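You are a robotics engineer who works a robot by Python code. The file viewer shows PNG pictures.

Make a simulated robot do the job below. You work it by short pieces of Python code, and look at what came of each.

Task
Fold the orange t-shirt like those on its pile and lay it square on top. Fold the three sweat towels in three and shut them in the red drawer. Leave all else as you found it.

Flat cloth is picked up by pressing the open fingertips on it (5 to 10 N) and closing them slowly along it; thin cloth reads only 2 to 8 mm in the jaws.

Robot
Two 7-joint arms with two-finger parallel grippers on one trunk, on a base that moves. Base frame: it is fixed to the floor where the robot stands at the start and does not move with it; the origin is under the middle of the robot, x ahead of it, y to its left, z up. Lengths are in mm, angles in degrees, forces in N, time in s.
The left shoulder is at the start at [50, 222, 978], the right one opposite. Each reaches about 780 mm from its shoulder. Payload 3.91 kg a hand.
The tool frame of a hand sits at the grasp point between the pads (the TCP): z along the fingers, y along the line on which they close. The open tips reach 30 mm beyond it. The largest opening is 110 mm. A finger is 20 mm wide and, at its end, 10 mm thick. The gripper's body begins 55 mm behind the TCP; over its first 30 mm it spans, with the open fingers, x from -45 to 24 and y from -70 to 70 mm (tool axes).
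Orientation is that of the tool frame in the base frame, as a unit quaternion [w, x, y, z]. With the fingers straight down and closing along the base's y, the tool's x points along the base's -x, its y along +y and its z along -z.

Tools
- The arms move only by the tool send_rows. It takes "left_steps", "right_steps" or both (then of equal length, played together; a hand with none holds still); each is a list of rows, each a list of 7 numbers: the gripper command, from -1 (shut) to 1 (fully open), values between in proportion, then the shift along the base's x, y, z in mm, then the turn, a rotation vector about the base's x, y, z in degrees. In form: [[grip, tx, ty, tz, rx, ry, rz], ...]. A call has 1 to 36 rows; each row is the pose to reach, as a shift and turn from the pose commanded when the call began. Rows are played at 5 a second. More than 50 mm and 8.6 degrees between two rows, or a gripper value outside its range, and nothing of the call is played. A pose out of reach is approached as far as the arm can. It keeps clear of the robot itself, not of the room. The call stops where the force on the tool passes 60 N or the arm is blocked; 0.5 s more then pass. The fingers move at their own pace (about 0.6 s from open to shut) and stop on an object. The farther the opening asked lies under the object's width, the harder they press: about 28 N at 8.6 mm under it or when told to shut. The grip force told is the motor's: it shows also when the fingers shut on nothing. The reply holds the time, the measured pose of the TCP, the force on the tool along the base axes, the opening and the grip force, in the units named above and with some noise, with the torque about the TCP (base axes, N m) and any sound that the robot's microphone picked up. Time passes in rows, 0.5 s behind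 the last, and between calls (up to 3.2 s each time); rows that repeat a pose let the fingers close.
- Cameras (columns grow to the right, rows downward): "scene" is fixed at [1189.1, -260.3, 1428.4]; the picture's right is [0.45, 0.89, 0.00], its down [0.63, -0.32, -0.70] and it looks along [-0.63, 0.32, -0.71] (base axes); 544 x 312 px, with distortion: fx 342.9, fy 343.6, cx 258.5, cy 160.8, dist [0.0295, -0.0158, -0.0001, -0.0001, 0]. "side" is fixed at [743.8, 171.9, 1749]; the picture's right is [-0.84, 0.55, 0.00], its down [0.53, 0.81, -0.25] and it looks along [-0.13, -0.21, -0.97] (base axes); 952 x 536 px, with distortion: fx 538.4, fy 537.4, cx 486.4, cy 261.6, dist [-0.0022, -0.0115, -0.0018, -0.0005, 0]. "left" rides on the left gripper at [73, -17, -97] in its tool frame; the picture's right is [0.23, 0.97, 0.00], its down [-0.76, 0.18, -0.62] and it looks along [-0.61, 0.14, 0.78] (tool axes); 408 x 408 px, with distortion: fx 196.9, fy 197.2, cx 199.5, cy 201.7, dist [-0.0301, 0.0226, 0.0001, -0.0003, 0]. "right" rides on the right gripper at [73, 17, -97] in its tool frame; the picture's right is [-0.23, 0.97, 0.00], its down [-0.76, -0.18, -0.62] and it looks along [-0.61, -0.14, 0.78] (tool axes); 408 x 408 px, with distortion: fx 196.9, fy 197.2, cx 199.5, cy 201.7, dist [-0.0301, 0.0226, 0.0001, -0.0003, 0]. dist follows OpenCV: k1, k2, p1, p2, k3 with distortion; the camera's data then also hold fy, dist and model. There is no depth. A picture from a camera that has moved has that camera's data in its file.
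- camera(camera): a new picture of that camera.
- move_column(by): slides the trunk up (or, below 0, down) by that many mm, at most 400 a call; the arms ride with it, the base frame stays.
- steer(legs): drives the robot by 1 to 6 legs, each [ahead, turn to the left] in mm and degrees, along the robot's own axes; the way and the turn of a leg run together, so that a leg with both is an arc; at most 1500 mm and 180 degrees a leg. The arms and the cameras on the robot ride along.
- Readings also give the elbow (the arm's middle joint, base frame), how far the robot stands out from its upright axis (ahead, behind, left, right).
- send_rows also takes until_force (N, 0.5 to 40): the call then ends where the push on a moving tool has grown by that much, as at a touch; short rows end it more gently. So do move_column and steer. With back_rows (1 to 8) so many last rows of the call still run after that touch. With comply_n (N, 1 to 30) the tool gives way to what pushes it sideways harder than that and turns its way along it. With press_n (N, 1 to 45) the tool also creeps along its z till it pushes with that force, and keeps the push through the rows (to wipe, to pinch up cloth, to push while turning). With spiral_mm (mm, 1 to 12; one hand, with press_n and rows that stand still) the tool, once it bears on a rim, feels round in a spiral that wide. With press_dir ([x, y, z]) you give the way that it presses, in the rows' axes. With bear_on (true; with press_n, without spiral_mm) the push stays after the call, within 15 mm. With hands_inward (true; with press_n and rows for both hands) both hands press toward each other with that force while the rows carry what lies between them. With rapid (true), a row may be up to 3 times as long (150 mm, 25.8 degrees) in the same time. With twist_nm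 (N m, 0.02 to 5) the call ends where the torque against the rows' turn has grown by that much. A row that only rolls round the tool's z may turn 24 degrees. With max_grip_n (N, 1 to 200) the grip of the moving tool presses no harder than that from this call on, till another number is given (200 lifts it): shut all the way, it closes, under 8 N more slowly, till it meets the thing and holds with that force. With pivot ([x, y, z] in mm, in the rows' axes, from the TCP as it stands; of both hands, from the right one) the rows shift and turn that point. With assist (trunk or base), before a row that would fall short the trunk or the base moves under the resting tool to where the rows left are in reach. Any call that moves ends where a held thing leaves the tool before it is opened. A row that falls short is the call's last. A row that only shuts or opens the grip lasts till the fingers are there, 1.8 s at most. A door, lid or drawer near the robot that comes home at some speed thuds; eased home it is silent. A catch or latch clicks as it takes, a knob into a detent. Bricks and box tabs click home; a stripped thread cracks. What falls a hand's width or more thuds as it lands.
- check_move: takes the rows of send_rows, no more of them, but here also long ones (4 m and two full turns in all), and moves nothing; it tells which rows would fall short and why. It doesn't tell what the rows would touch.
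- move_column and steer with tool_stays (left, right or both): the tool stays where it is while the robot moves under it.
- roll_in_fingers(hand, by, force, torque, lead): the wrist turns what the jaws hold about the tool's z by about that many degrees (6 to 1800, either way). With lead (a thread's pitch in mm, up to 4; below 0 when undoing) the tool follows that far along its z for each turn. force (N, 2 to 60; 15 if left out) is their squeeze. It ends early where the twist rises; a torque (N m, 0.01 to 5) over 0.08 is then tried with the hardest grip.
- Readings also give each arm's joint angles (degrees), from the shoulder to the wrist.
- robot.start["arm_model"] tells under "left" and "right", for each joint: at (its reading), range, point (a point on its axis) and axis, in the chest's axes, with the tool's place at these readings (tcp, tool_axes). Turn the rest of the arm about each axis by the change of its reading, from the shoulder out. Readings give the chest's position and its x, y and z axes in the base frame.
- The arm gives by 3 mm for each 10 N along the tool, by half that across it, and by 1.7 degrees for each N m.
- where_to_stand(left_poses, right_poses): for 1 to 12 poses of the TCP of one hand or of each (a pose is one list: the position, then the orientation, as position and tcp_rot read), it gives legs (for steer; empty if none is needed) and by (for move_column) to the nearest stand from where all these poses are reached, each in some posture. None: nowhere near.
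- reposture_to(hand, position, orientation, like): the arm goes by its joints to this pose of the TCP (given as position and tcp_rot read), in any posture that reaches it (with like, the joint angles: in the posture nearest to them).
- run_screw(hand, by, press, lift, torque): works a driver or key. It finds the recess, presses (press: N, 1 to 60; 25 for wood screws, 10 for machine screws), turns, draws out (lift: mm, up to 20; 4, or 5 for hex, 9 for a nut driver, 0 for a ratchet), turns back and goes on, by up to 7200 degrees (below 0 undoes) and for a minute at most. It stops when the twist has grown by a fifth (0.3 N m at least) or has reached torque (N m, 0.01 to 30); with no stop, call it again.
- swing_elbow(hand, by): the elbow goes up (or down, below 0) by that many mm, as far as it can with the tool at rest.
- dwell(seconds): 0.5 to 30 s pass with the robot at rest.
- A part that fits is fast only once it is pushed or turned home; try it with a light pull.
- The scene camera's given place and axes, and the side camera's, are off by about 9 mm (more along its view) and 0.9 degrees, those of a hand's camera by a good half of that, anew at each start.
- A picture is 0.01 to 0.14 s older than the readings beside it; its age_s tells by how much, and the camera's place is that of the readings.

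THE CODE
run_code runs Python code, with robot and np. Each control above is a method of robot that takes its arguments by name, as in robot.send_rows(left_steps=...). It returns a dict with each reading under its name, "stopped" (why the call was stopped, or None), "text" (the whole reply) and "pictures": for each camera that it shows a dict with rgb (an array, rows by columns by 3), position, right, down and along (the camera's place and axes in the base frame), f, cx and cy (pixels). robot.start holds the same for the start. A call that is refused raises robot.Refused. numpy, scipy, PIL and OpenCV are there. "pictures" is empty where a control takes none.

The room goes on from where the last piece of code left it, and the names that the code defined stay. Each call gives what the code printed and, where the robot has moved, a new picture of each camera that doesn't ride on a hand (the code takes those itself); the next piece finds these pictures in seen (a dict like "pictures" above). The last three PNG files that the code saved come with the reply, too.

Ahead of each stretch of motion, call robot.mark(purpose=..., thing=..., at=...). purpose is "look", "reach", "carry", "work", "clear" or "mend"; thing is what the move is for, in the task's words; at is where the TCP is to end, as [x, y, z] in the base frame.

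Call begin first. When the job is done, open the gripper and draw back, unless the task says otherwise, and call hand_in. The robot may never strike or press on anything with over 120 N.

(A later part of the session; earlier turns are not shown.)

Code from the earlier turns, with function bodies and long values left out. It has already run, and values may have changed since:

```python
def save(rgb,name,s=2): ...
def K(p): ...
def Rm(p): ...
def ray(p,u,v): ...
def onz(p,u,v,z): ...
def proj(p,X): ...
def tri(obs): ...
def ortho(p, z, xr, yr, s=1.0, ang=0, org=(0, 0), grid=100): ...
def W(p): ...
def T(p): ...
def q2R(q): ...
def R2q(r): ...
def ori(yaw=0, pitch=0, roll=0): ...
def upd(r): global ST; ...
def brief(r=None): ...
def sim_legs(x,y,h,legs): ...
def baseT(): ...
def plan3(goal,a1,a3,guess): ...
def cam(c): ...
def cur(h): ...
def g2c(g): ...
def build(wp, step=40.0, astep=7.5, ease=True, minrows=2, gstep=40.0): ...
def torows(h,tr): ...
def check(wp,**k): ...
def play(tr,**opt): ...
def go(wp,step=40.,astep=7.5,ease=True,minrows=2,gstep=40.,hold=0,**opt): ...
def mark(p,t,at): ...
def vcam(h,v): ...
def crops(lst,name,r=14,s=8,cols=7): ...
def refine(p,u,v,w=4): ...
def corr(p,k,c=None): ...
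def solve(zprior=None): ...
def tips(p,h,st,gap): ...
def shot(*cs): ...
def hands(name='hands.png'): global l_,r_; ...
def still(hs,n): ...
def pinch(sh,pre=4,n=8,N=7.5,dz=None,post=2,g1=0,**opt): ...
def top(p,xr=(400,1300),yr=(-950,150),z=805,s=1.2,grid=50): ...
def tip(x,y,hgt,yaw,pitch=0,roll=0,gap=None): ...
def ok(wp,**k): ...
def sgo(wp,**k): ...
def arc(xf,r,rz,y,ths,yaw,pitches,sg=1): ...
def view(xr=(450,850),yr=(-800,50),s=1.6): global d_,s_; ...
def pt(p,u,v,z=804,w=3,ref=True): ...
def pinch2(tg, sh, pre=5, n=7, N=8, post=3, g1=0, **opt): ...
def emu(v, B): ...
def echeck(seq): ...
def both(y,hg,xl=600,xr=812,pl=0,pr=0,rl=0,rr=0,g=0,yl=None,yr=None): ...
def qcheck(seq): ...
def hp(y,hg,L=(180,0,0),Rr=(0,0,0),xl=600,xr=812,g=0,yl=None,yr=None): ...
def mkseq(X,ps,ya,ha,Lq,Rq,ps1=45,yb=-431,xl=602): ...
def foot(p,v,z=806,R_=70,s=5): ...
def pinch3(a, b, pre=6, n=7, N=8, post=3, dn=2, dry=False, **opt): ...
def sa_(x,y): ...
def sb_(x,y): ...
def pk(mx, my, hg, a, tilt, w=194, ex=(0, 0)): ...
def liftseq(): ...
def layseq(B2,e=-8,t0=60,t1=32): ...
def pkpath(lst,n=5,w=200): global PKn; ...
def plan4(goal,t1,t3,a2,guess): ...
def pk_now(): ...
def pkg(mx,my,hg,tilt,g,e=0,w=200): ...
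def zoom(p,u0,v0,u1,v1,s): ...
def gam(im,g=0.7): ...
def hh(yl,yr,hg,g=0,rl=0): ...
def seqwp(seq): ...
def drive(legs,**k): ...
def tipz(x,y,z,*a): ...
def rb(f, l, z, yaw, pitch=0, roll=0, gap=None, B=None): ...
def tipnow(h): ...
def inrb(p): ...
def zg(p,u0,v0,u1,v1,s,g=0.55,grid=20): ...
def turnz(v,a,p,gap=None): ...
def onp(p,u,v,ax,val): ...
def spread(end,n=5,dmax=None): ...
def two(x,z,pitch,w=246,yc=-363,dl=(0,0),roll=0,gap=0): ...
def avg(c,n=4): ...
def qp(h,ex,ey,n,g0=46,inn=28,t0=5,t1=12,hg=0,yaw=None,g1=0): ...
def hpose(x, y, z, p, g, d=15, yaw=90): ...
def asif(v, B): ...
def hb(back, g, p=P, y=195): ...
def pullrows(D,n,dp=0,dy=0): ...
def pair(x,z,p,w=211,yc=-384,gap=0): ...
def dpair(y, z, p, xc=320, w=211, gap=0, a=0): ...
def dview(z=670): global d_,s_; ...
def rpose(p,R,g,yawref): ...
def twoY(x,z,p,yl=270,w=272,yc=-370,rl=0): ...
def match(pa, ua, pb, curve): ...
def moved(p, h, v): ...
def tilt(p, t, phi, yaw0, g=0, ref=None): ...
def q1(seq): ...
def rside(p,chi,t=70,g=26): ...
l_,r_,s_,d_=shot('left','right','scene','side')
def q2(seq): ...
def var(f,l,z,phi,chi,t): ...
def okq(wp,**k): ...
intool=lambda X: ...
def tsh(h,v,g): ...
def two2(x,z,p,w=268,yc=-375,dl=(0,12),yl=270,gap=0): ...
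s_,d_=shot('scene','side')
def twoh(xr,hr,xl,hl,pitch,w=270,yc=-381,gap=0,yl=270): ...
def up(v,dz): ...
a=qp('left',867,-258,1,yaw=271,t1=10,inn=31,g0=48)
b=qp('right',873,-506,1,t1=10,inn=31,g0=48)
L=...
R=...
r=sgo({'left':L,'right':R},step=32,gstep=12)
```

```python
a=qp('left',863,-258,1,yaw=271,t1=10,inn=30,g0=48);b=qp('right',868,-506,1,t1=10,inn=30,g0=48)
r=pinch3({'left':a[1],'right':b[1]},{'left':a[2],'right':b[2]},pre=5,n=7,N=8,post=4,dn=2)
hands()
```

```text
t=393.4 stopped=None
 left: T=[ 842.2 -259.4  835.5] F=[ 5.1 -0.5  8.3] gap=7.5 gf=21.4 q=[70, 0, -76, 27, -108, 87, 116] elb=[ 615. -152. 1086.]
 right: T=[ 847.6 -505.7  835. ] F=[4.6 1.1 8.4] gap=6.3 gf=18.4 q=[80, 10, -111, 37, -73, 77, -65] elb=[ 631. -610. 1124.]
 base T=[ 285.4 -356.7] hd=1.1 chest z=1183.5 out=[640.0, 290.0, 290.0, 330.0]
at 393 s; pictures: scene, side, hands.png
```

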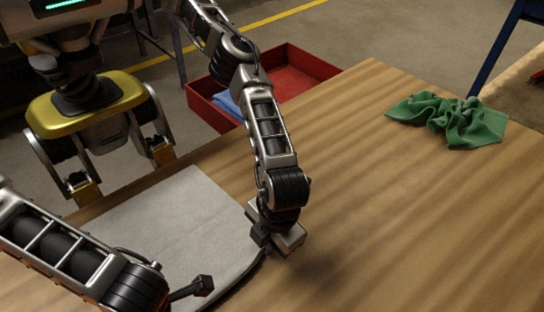

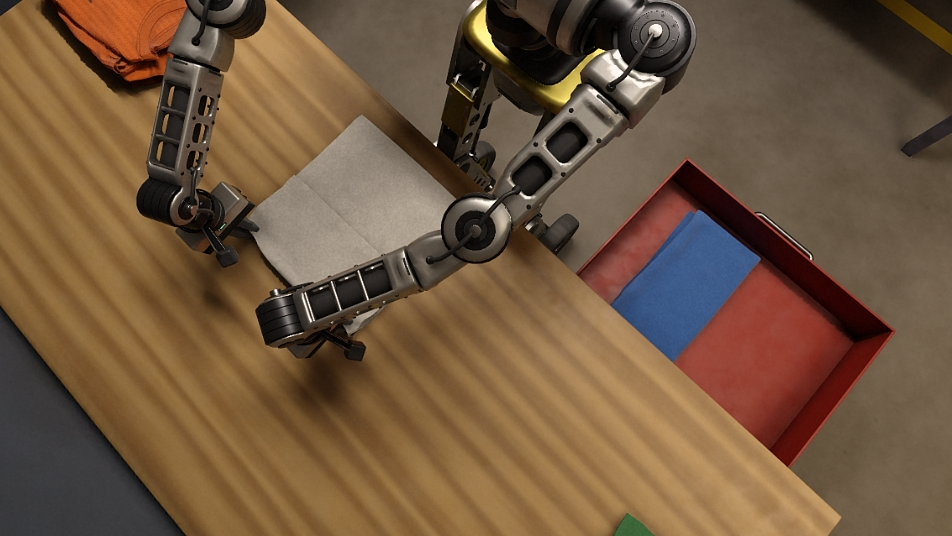

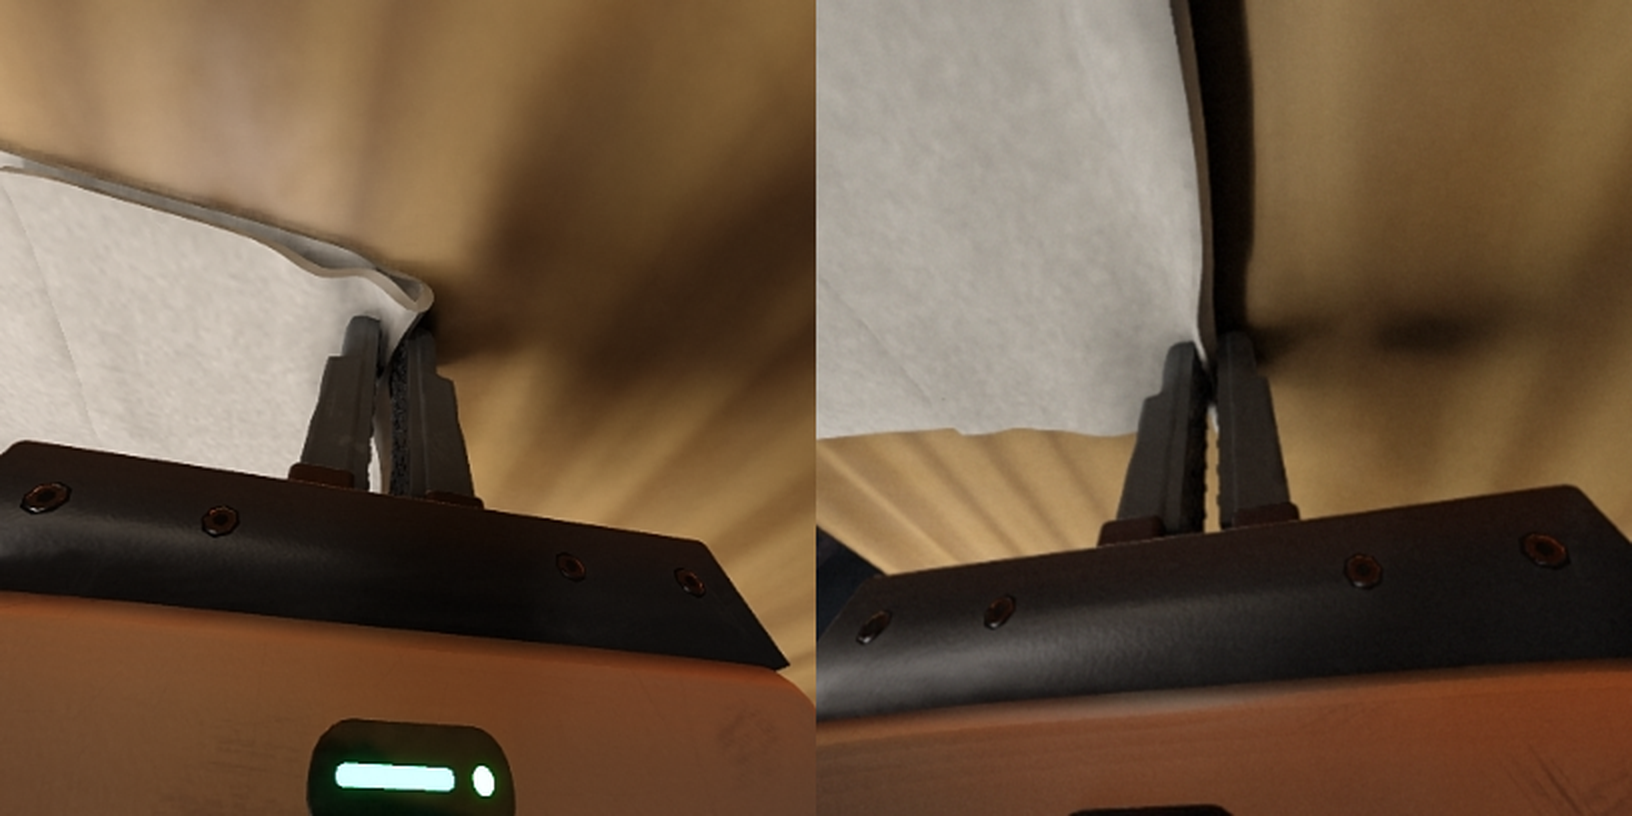

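```python
import inspect
brief()
print(cur('left'),cur('right'),tipnow('left'),tipnow('right'))
view(xr=(450,1100),yr=(-700,-100),s=1.3)
```

```text
t=393.4 stopped=None
 left: T=[ 842.2 -259.4  835.5] F=[ 5.1 -0.5  8.3] gap=7.5 gf=21.4 q=[70, 0, -76, 27, -108, 87, 116] elb=[ 615. -152. 1086.]
 right: T=[ 847.6 -505.7  835. ] F=[4.6 1.1 8.4] gap=6.3 gf=18.4 q=[80, 10, -111, 37, -73, 77, -65] elb=[ 631. -610. 1124.]
 base T=[ 285.4 -356.7] hd=1.1 chest z=1183.5 out=[640.0, 290.0, 290.0, 330.0]
[ 842.2 -259.4  835.5  270.6   -9.7   -0.2    0. ] [ 847.6 -505.7  835.   -89.1   -9.6    0.2    0. ] [ 837.1 -259.5  805.9] [ 842.6 -505.6  805.4]
at 393 s; pictures: hands.png, top.png
```

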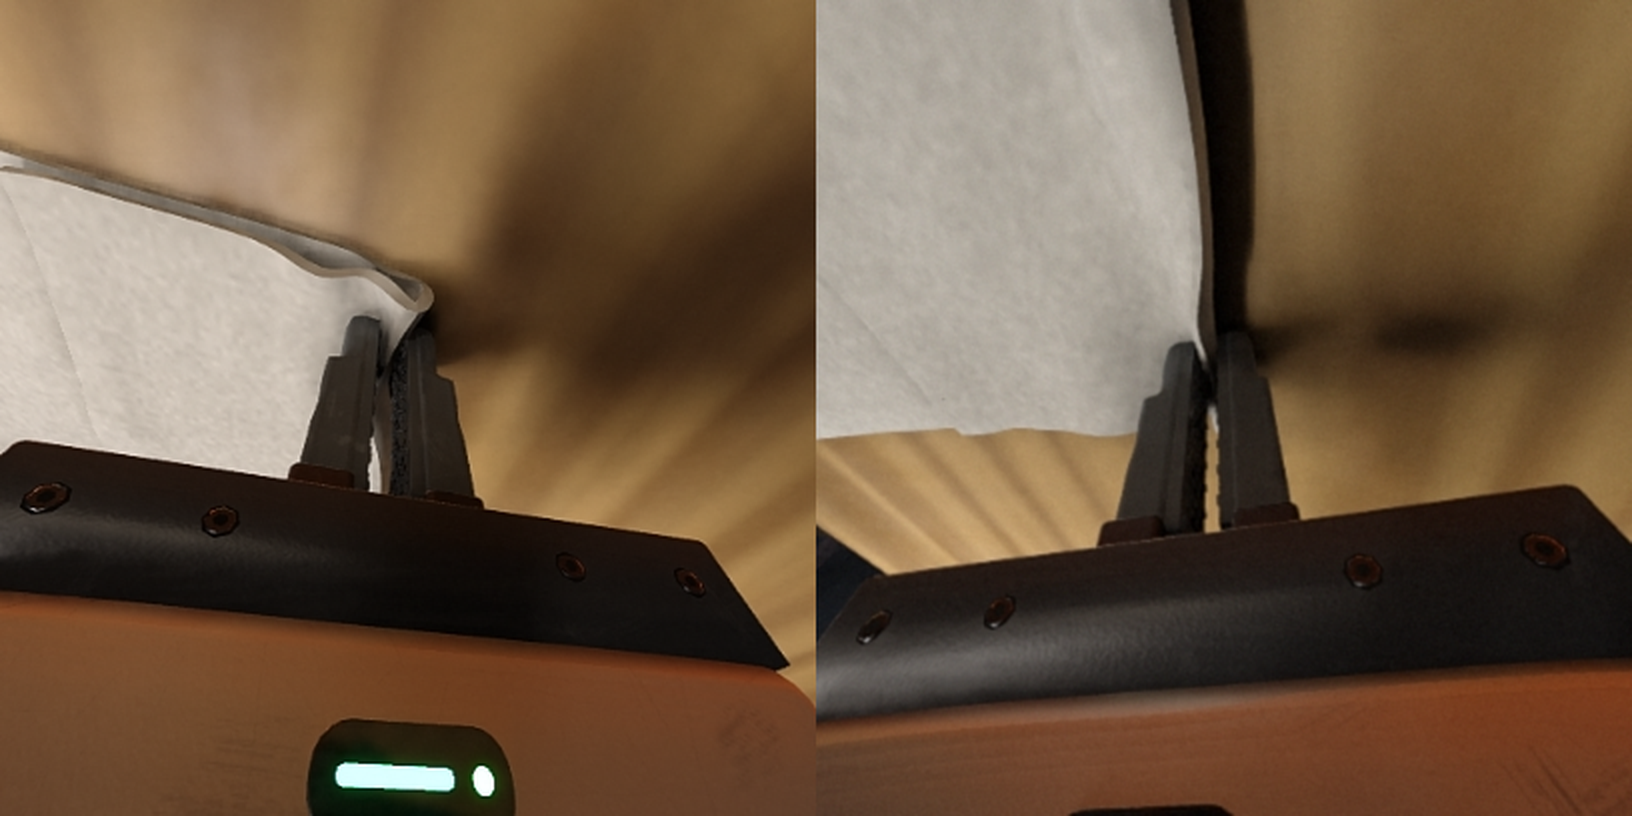

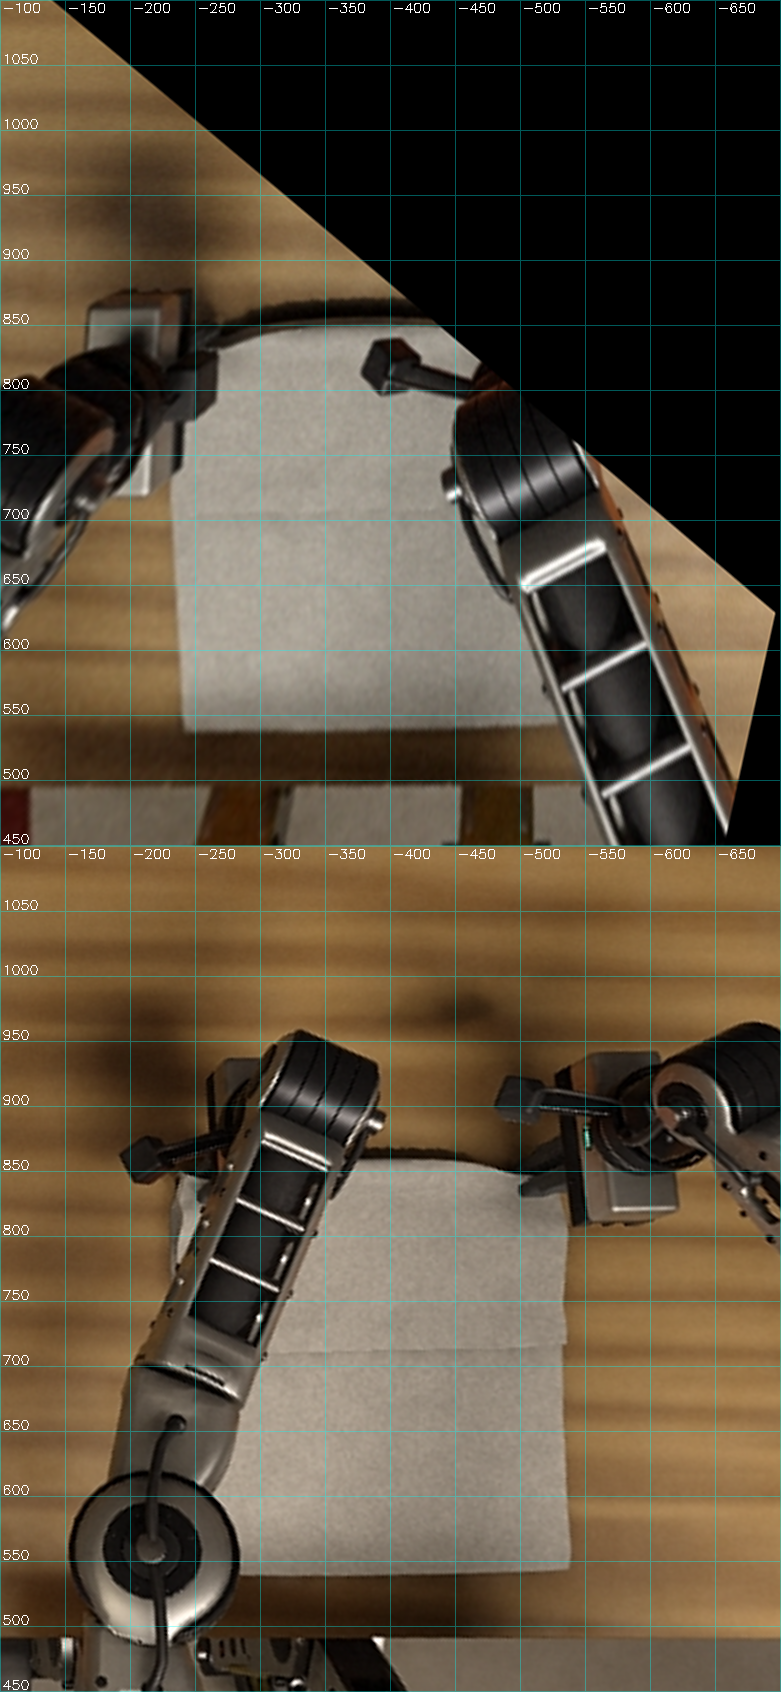

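```python
seq=[twoh(841,14,835,14,-8,246,-382.5),twoh(792,75,786,75,-2,246,-383),twoh(732,132,726,132,2,246,-384.5),twoh(700,152,694,152,4,246,-385)]
wp=seqwp(seq)
mark('work','white sweat towel',seq[-1]['left'])
r=sgo(wp,step=30)
view(xr=(450,950),yr=(-700,-100),s=1.3)
```

```text
9 rows: every row is in reach
t=395.5 stopped=None
 left: T=[ 690.7 -260.8  980. ] F=[ 0.8  0.  -2.4] gap=4.7 gf=27.8 q=[71, 30, -71, 110, -106, 103, 164] elb=[ 585.    4. 1103.]
 right: T=[ 696.3 -508.8  979.9] F=[ 1.9  2.  -0.9] gap=4.4 gf=27.6 q=[108, 42, -114, 114, -86, 73, -20] elb=[ 568. -761. 1247.]
 base T=[ 285.4 -356.7] hd=1.1 chest z=1183.6 out=[460.0, 290.0, 420.0, 480.0]
at 397 s; pictures: scene, side, hands.png, top.png
```

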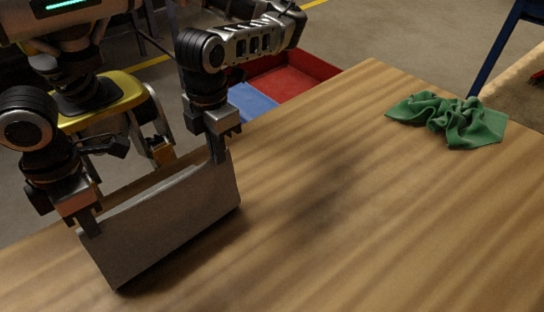

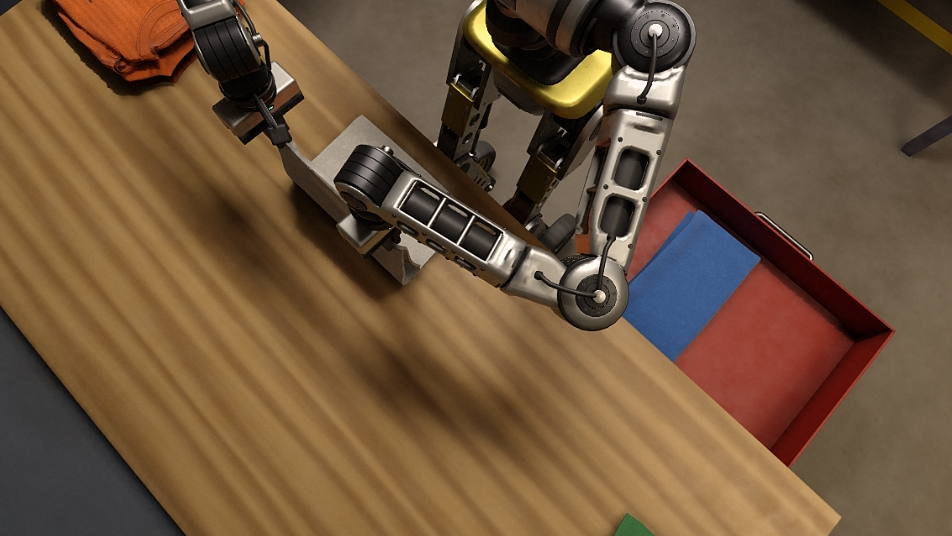

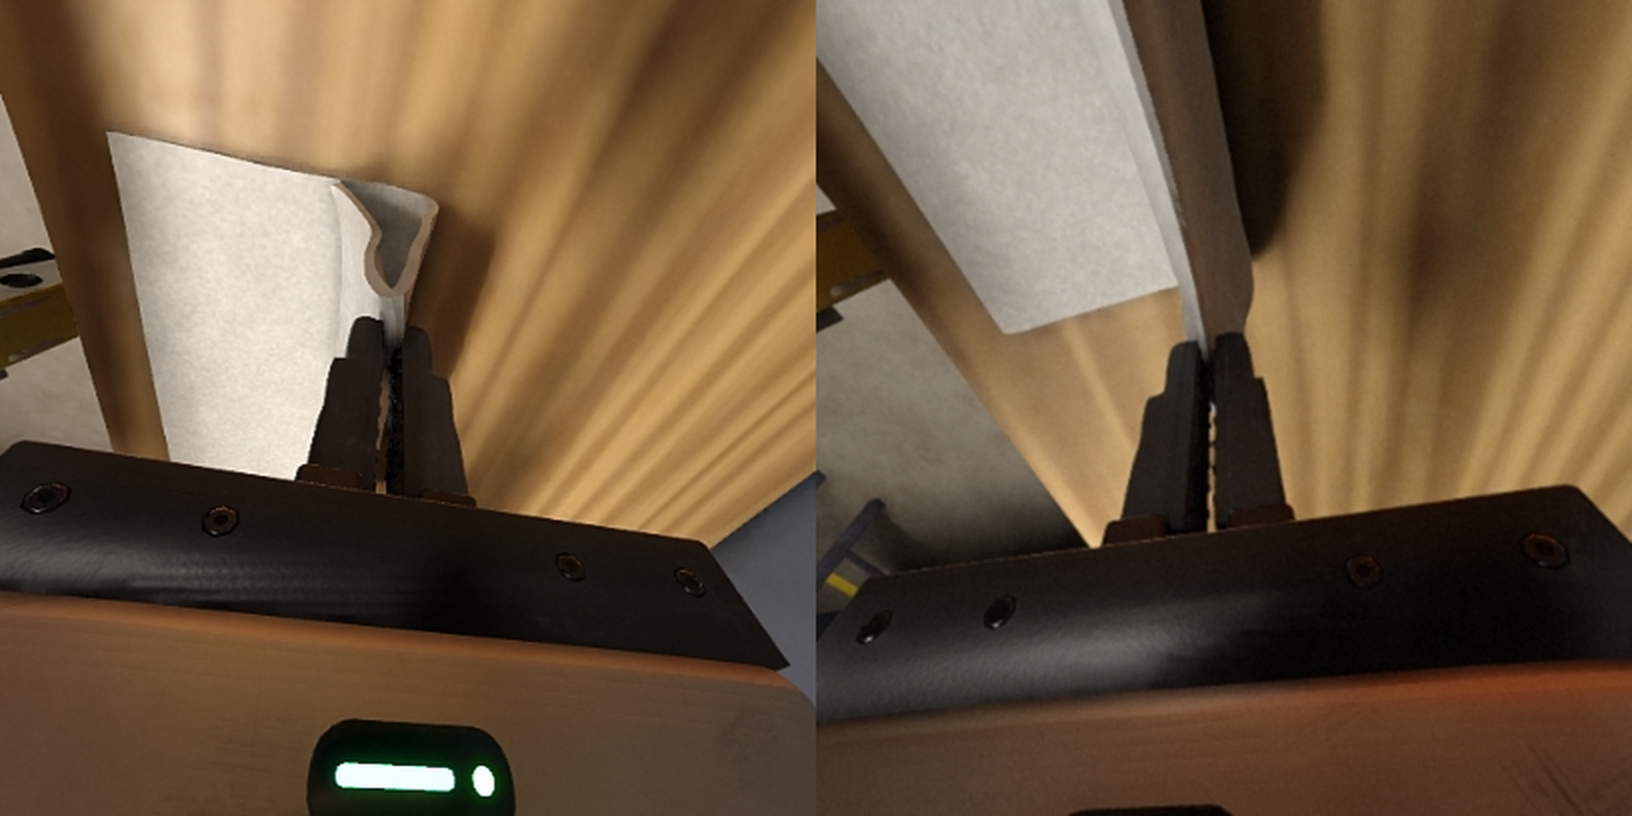

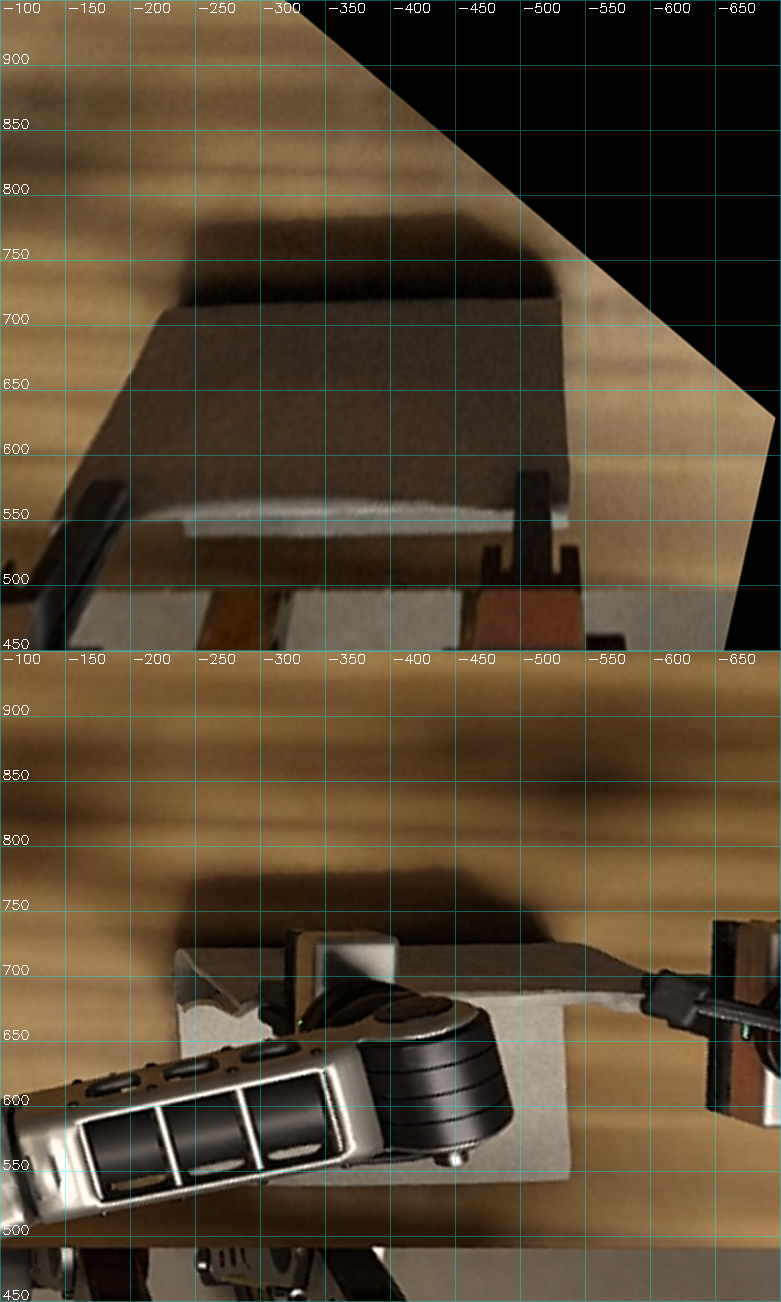

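```python
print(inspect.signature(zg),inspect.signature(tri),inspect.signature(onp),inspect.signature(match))
a=zg(d_,360,220,450,300,8)
b=zg(l_,150,70,240,170,8)
print(type(a))
```

```text
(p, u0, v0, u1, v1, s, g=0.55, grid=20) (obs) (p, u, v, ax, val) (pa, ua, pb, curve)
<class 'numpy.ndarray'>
at 397 s; pictures: none, as the robot has not moved
```

```python
a=zg(d_,360,215,450,305,8,0.7,10)
b=zg(l_,145,70,235,160,8,0.8,10)
save(np.hstack([a,b]),'z.png',1)
```

```text
at 397 s; pictures: z.png
```

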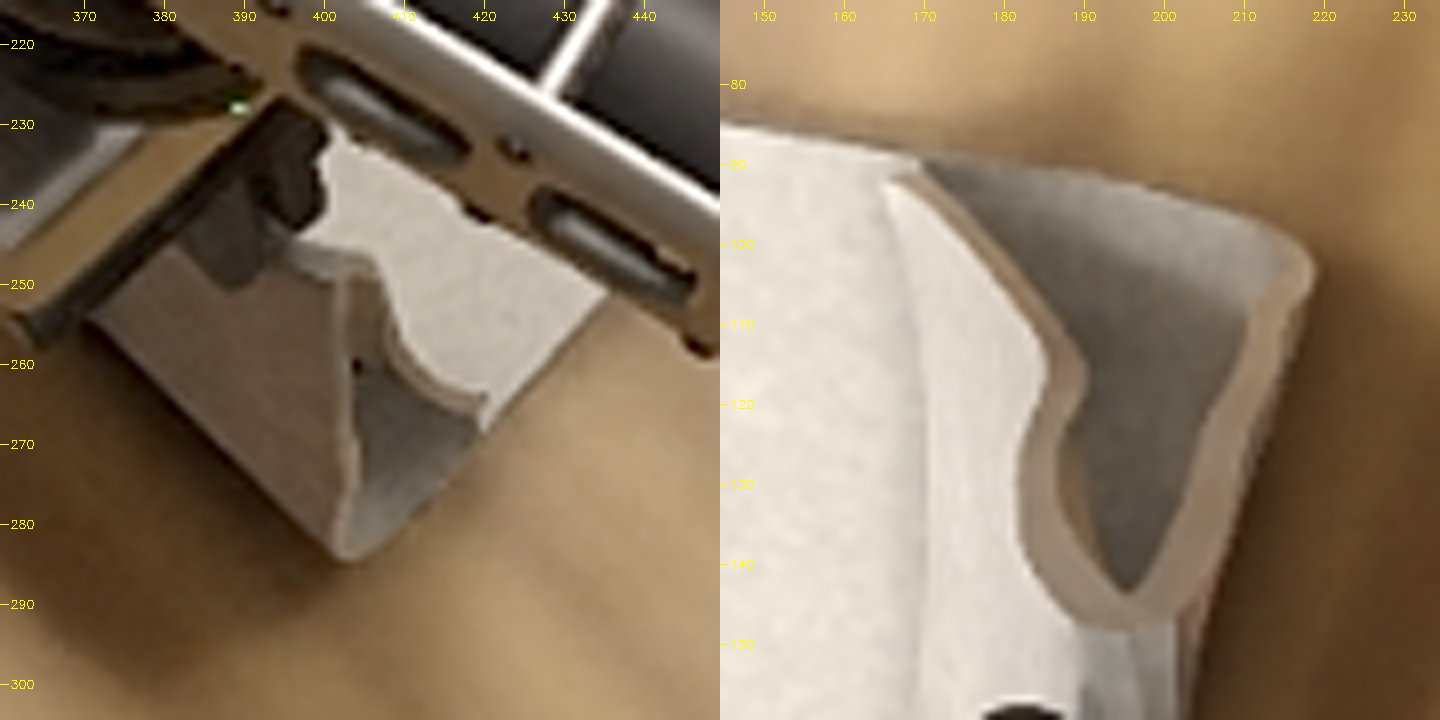

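```python
X,e=tri([(d_,420,264.5),(l_,166.5,92)]);print(T(X),e)
seq=[twoh(672,146,666,146,5,246,-385.5),twoh(634,120,628,120,7,246,-386.5),twoh(598,78,592,78,10,246,-387.5),twoh(574,36,568,36,12,246,-388),twoh(567,17,560,17,14,246,-388.5)]
wp=seqwp(seq)
mark('work','white sweat towel',seq[-1]['left'])
r=sgo(wp,step=26)
view(xr=(450,850),yr=(-700,-100),s=1.6)
```

```text
[ 662.1 -256.4  733.6] [5.9, 5.9]
9 rows: every row is in reach
t=399.4 stopped=None
 left: T=[ 552.3 -266.4  848. ] F=[ 1.   0.1 -1. ] gap=4.7 gf=28.3 q=[32, 33, -75, 134, -153, 105, 173] elb=[475.  12. 967.]
 right: T=[ 560.4 -510.9  848.2] F=[-1.  -0.6  2.1] gap=4.3 gf=27.8 q=[85, 43, -127, 140, -140, 73, 21] elb=[ 568. -768. 1150.]
 base T=[ 285.4 -356.7] hd=1.1 chest z=1183.7 out=[340.0, 290.0, 430.0, 490.0]
at 399 s; pictures: scene, side, hands.png, top.png
```

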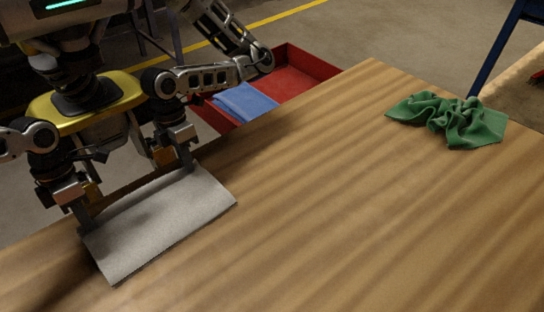

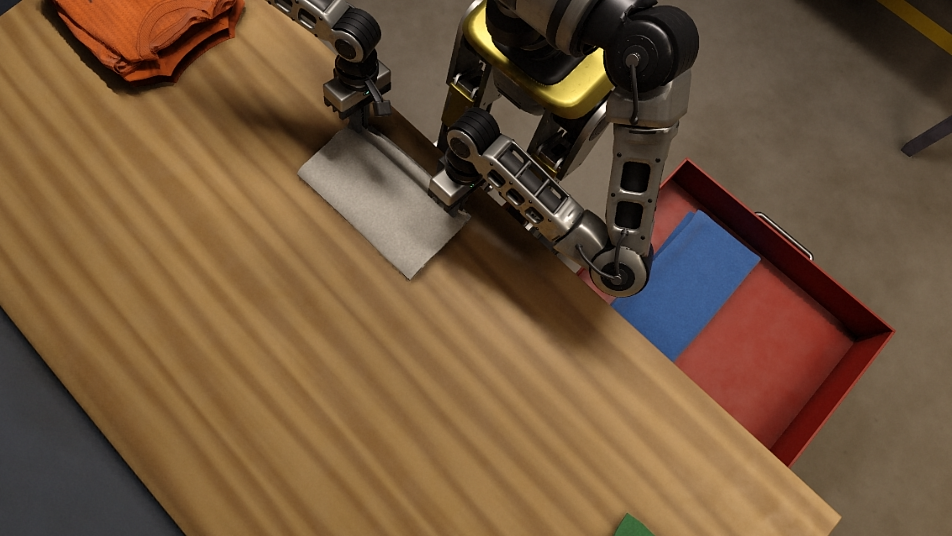

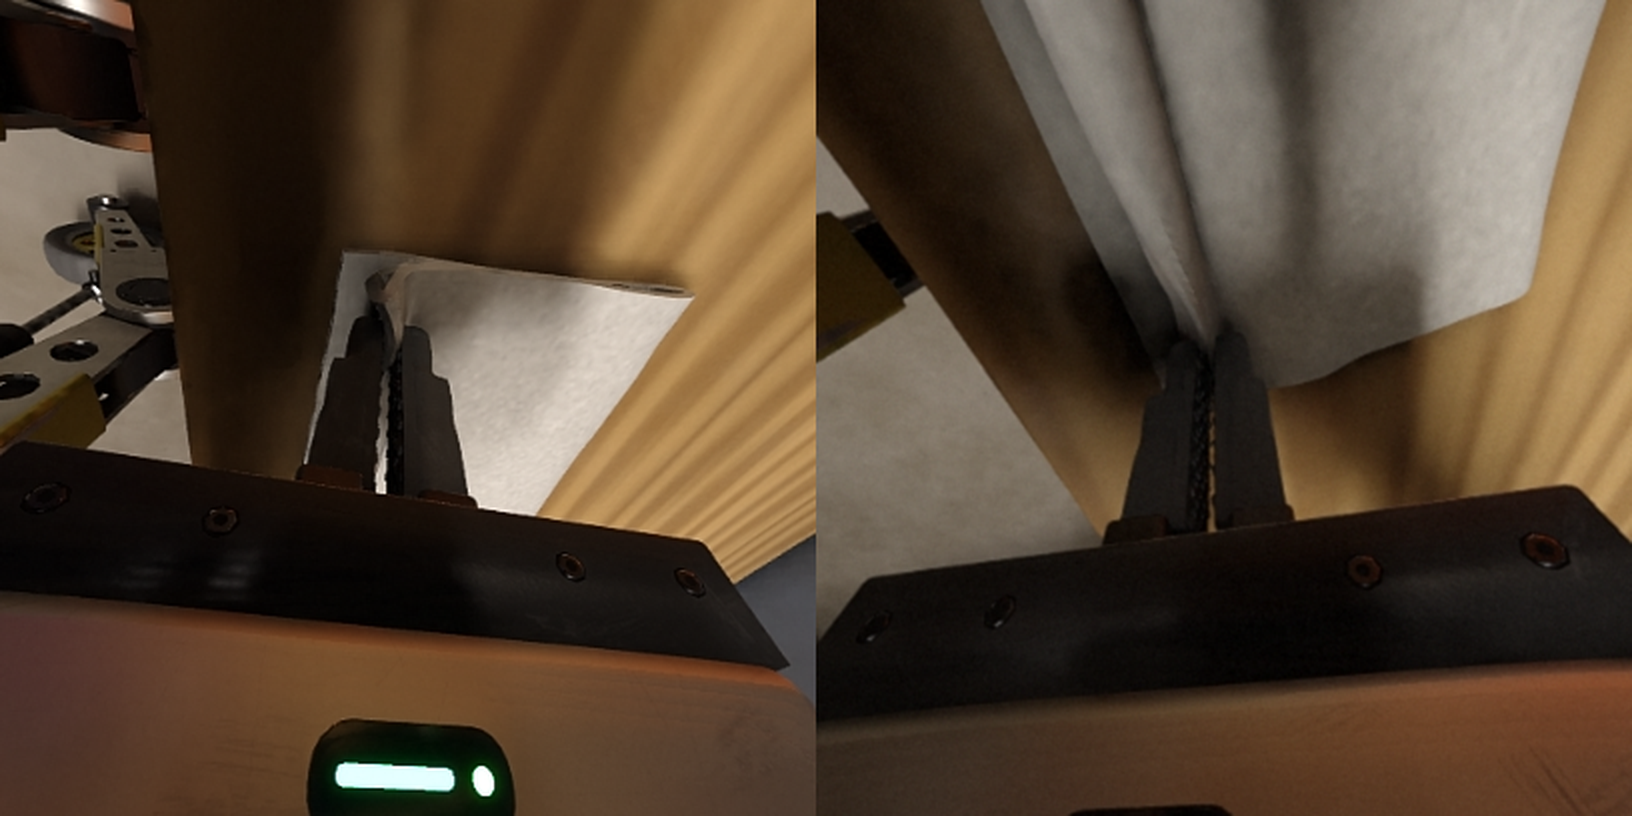

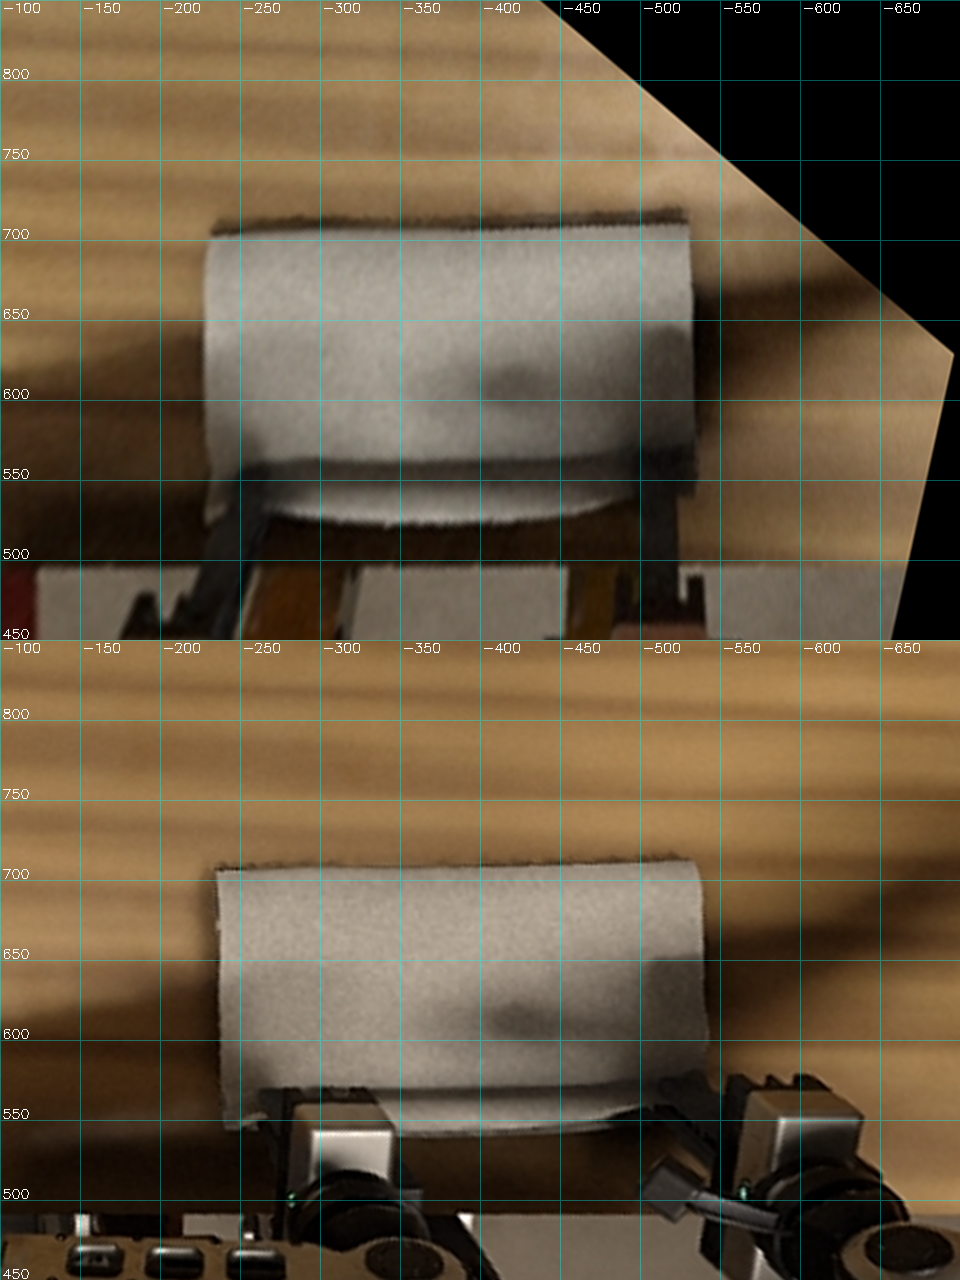

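```python
print([ (j['range']) for j in robot.start['arm_model']['left']['joints']] if 'joints' in robot.start['arm_model']['left'] else robot.start['arm_model']['left'].keys())
def dpair(y,z,p,xc=325,w=211,gap=0,yl=180):
    return {'left':tipz(xc-w/2,y,z,yl,0,p,gap),'right':tipz(xc+w/2,y,z,0,0,p,gap)}
def pair(x,z,p,w=211,yc=-384,gap=0,yl=90): return {'left':tipz(x,yc+w/2,z,yl,p,0,gap),'right':tipz(x,yc-w/2,z,-90,p,0,gap)}
rel=twoh(563,32,556,32,8,230,-388.5,48)
L=qp('left',539,-283,180,g0=50,inn=38,t0=7,t1=14,yaw=270);R_=qp('right',544,-494,180,g0=50,inn=38,t0=7,t1=14)
print(np.round(L,1),np.round(R_,1))
B=(273,-375,90)
seq=[(None,rel)]+[(None,{'left':L[i],'right':R_[i]}) for i in range(3)]+[(None,pair(615,892,10,yc=-388,yl=270)),(None,pair(715,1020,4,yc=-388,yl=270))]
print(q2(seq))
ds=[dpair(y,z,p,yl=360) for y,z,p in [(150,945,4),(222,885,8),(228,835,10),(200,800,12),(145,753,14),(102,718,15),(88,703,15)]]
for i in range(len(ds)): print(q2(seq+[(B,d) for d in ds[:i+1]]))
```

```text
dict_keys(['at', 'range', 'point', 'axis', 'slides', 'tcp', 'tool_axes'])
[[ 548.3 -283.   858.   270.     7.    -0.    50. ]
 [ 548.3 -283.   839.   270.     7.    -0.    50. ]
 [ 566.7 -283.   837.3  270.    14.    -0.     0. ]] [[ 553.3 -494.   858.   -90.     7.    -0.    50. ]
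 [ 553.3 -494.   839.   -90.     7.    -0.    50. ]
 [ 571.7 -494.   837.3  -90.    14.    -0.     0. ]]
ok
ok
ok
ok
ok
ok
ok
ok
at 399 s; pictures: scene, side
```

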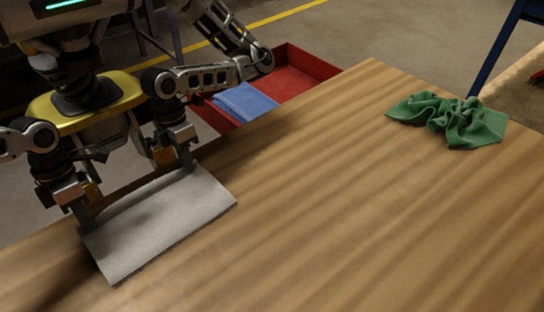

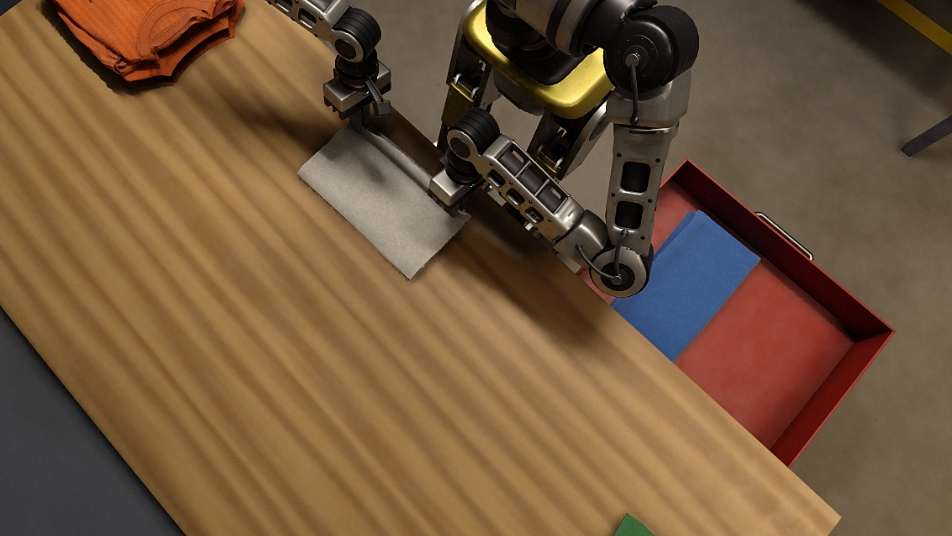

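```python
seq=[twoh(566,18,559,18,13,246,-388.5,26),twoh(561,24,554,24,10,246,-388.5,48),twoh(558,34,552,34,8,238,-388.5,50)]
wp=seqwp(seq)
mark('clear','white sweat towel',seq[-1]['left'])
r=sgo(wp,step=10,gstep=20)
view(xr=(450,850),yr=(-700,-100),s=1.6)
```

```text
5 rows: every row is in reach
t=400.8 stopped=None
 left: T=[ 548.4 -268.7  864.8] F=[-1.2  1.4 -1.8] gap=49.7 gf=0.1 q=[34, 31, -70, 134, -143, 109, 172] elb=[484.   5. 968.]
 right: T=[ 553.4 -507.6  865.1] F=[-1.2  0.1 -1.8] gap=49.5 gf=0.0 q=[88, 44, -124, 140, -127, 71, 15] elb=[ 569. -770. 1166.]
 base T=[ 285.4 -356.7] hd=1.1 chest z=1183.7 out=[340.0, 290.0, 420.0, 490.0]
at 401 s; pictures: scene, side, hands.png, top.png
```

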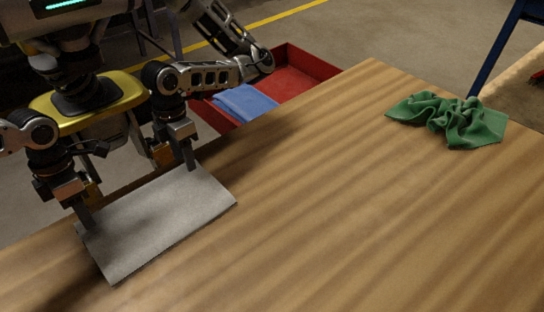

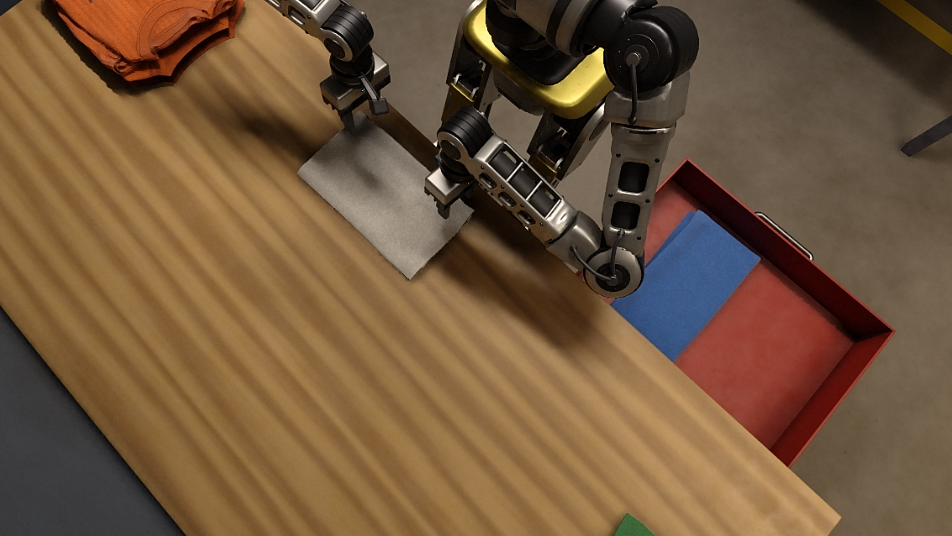

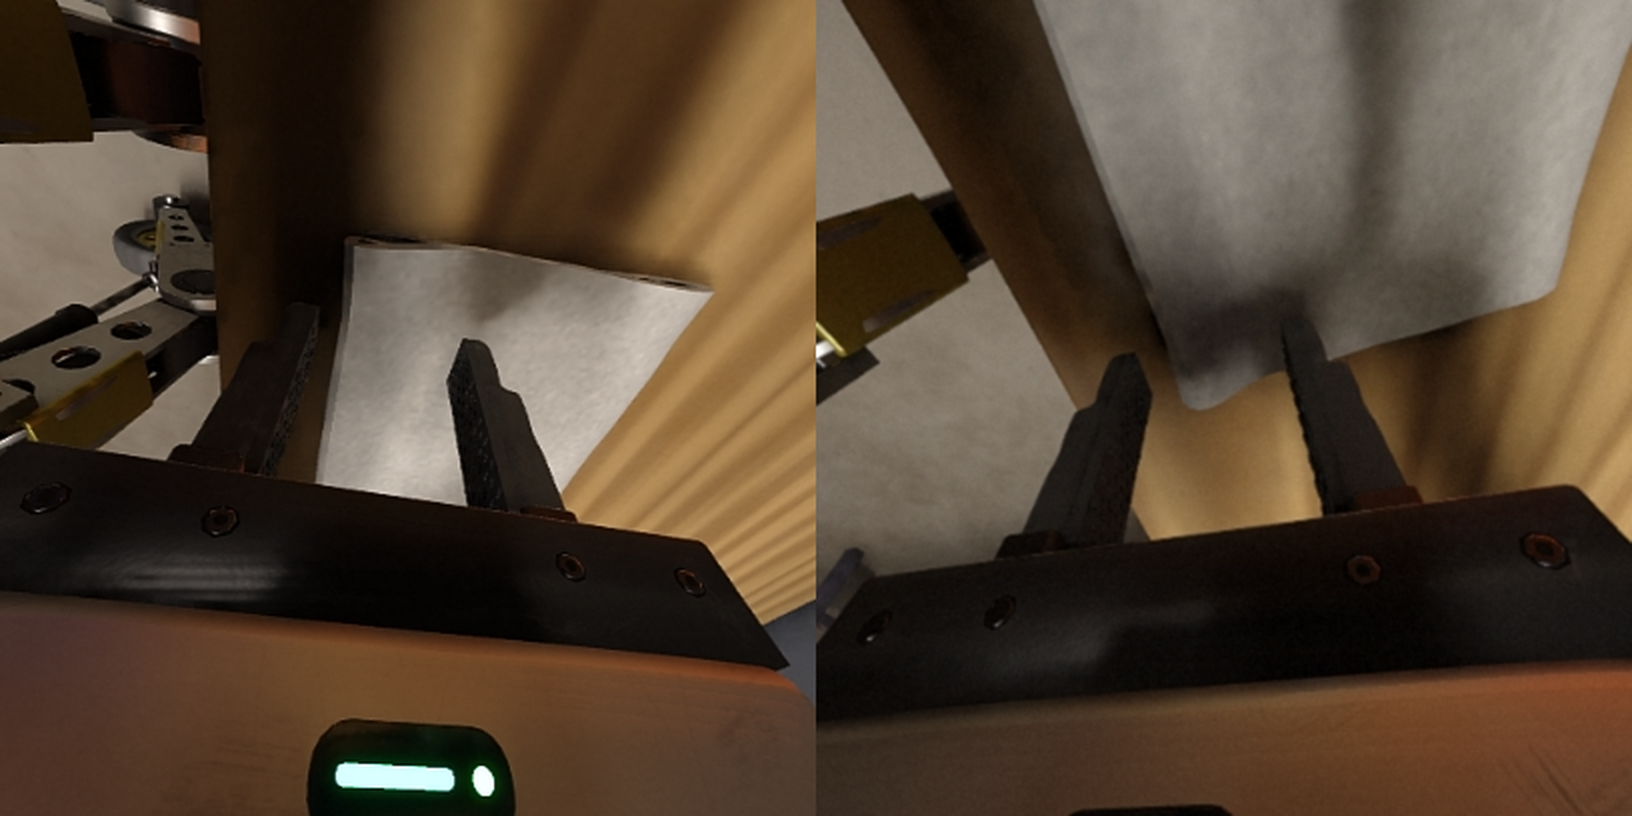

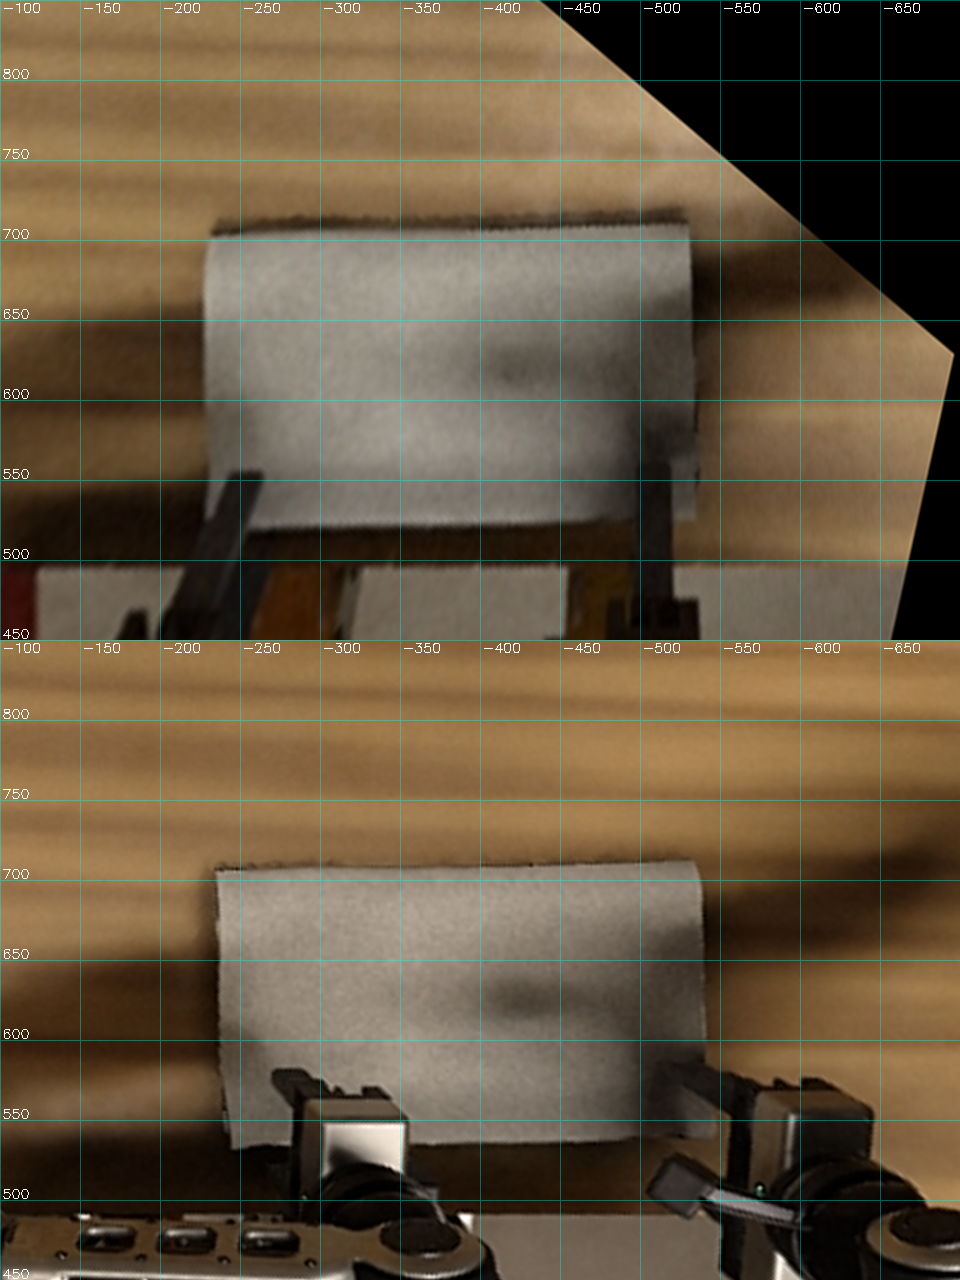

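```python
L=qp('left',536,-283,180,g0=50,inn=39,t0=7,t1=14,yaw=270);R_=qp('right',541,-496,180,g0=50,inn=39,t0=7,t1=14)
mark('reach','white sweat towel',L[2])
r=pinch3({'left':L[1],'right':R_[1]},{'left':L[2],'right':R_[2]},pre=6,n=8,N=8,post=3,dn=3)
view(xr=(450,850),yr=(-700,-100),s=1.6)
```

```text
t=404.3 stopped=None
 left: T=[ 562.4 -285.1  836.3] F=[-4.1 -1.4  8.8] gap=7.4 gf=24.1 q=[32, 29, -75, 129, -154, 103, 171] elb=[480.  -4. 959.]
 right: T=[ 567.6 -494.6  836. ] F=[-4.9  2.5  7.7] gap=11.7 gf=27.1 q=[82, 40, -125, 136, -140, 72, 21] elb=[ 578. -753. 1138.]
 base T=[ 285.4 -356.7] hd=1.1 chest z=1183.7 out=[350.0, 290.0, 410.0, 470.0]
at 404 s; pictures: scene, side, hands.png, top.png
```

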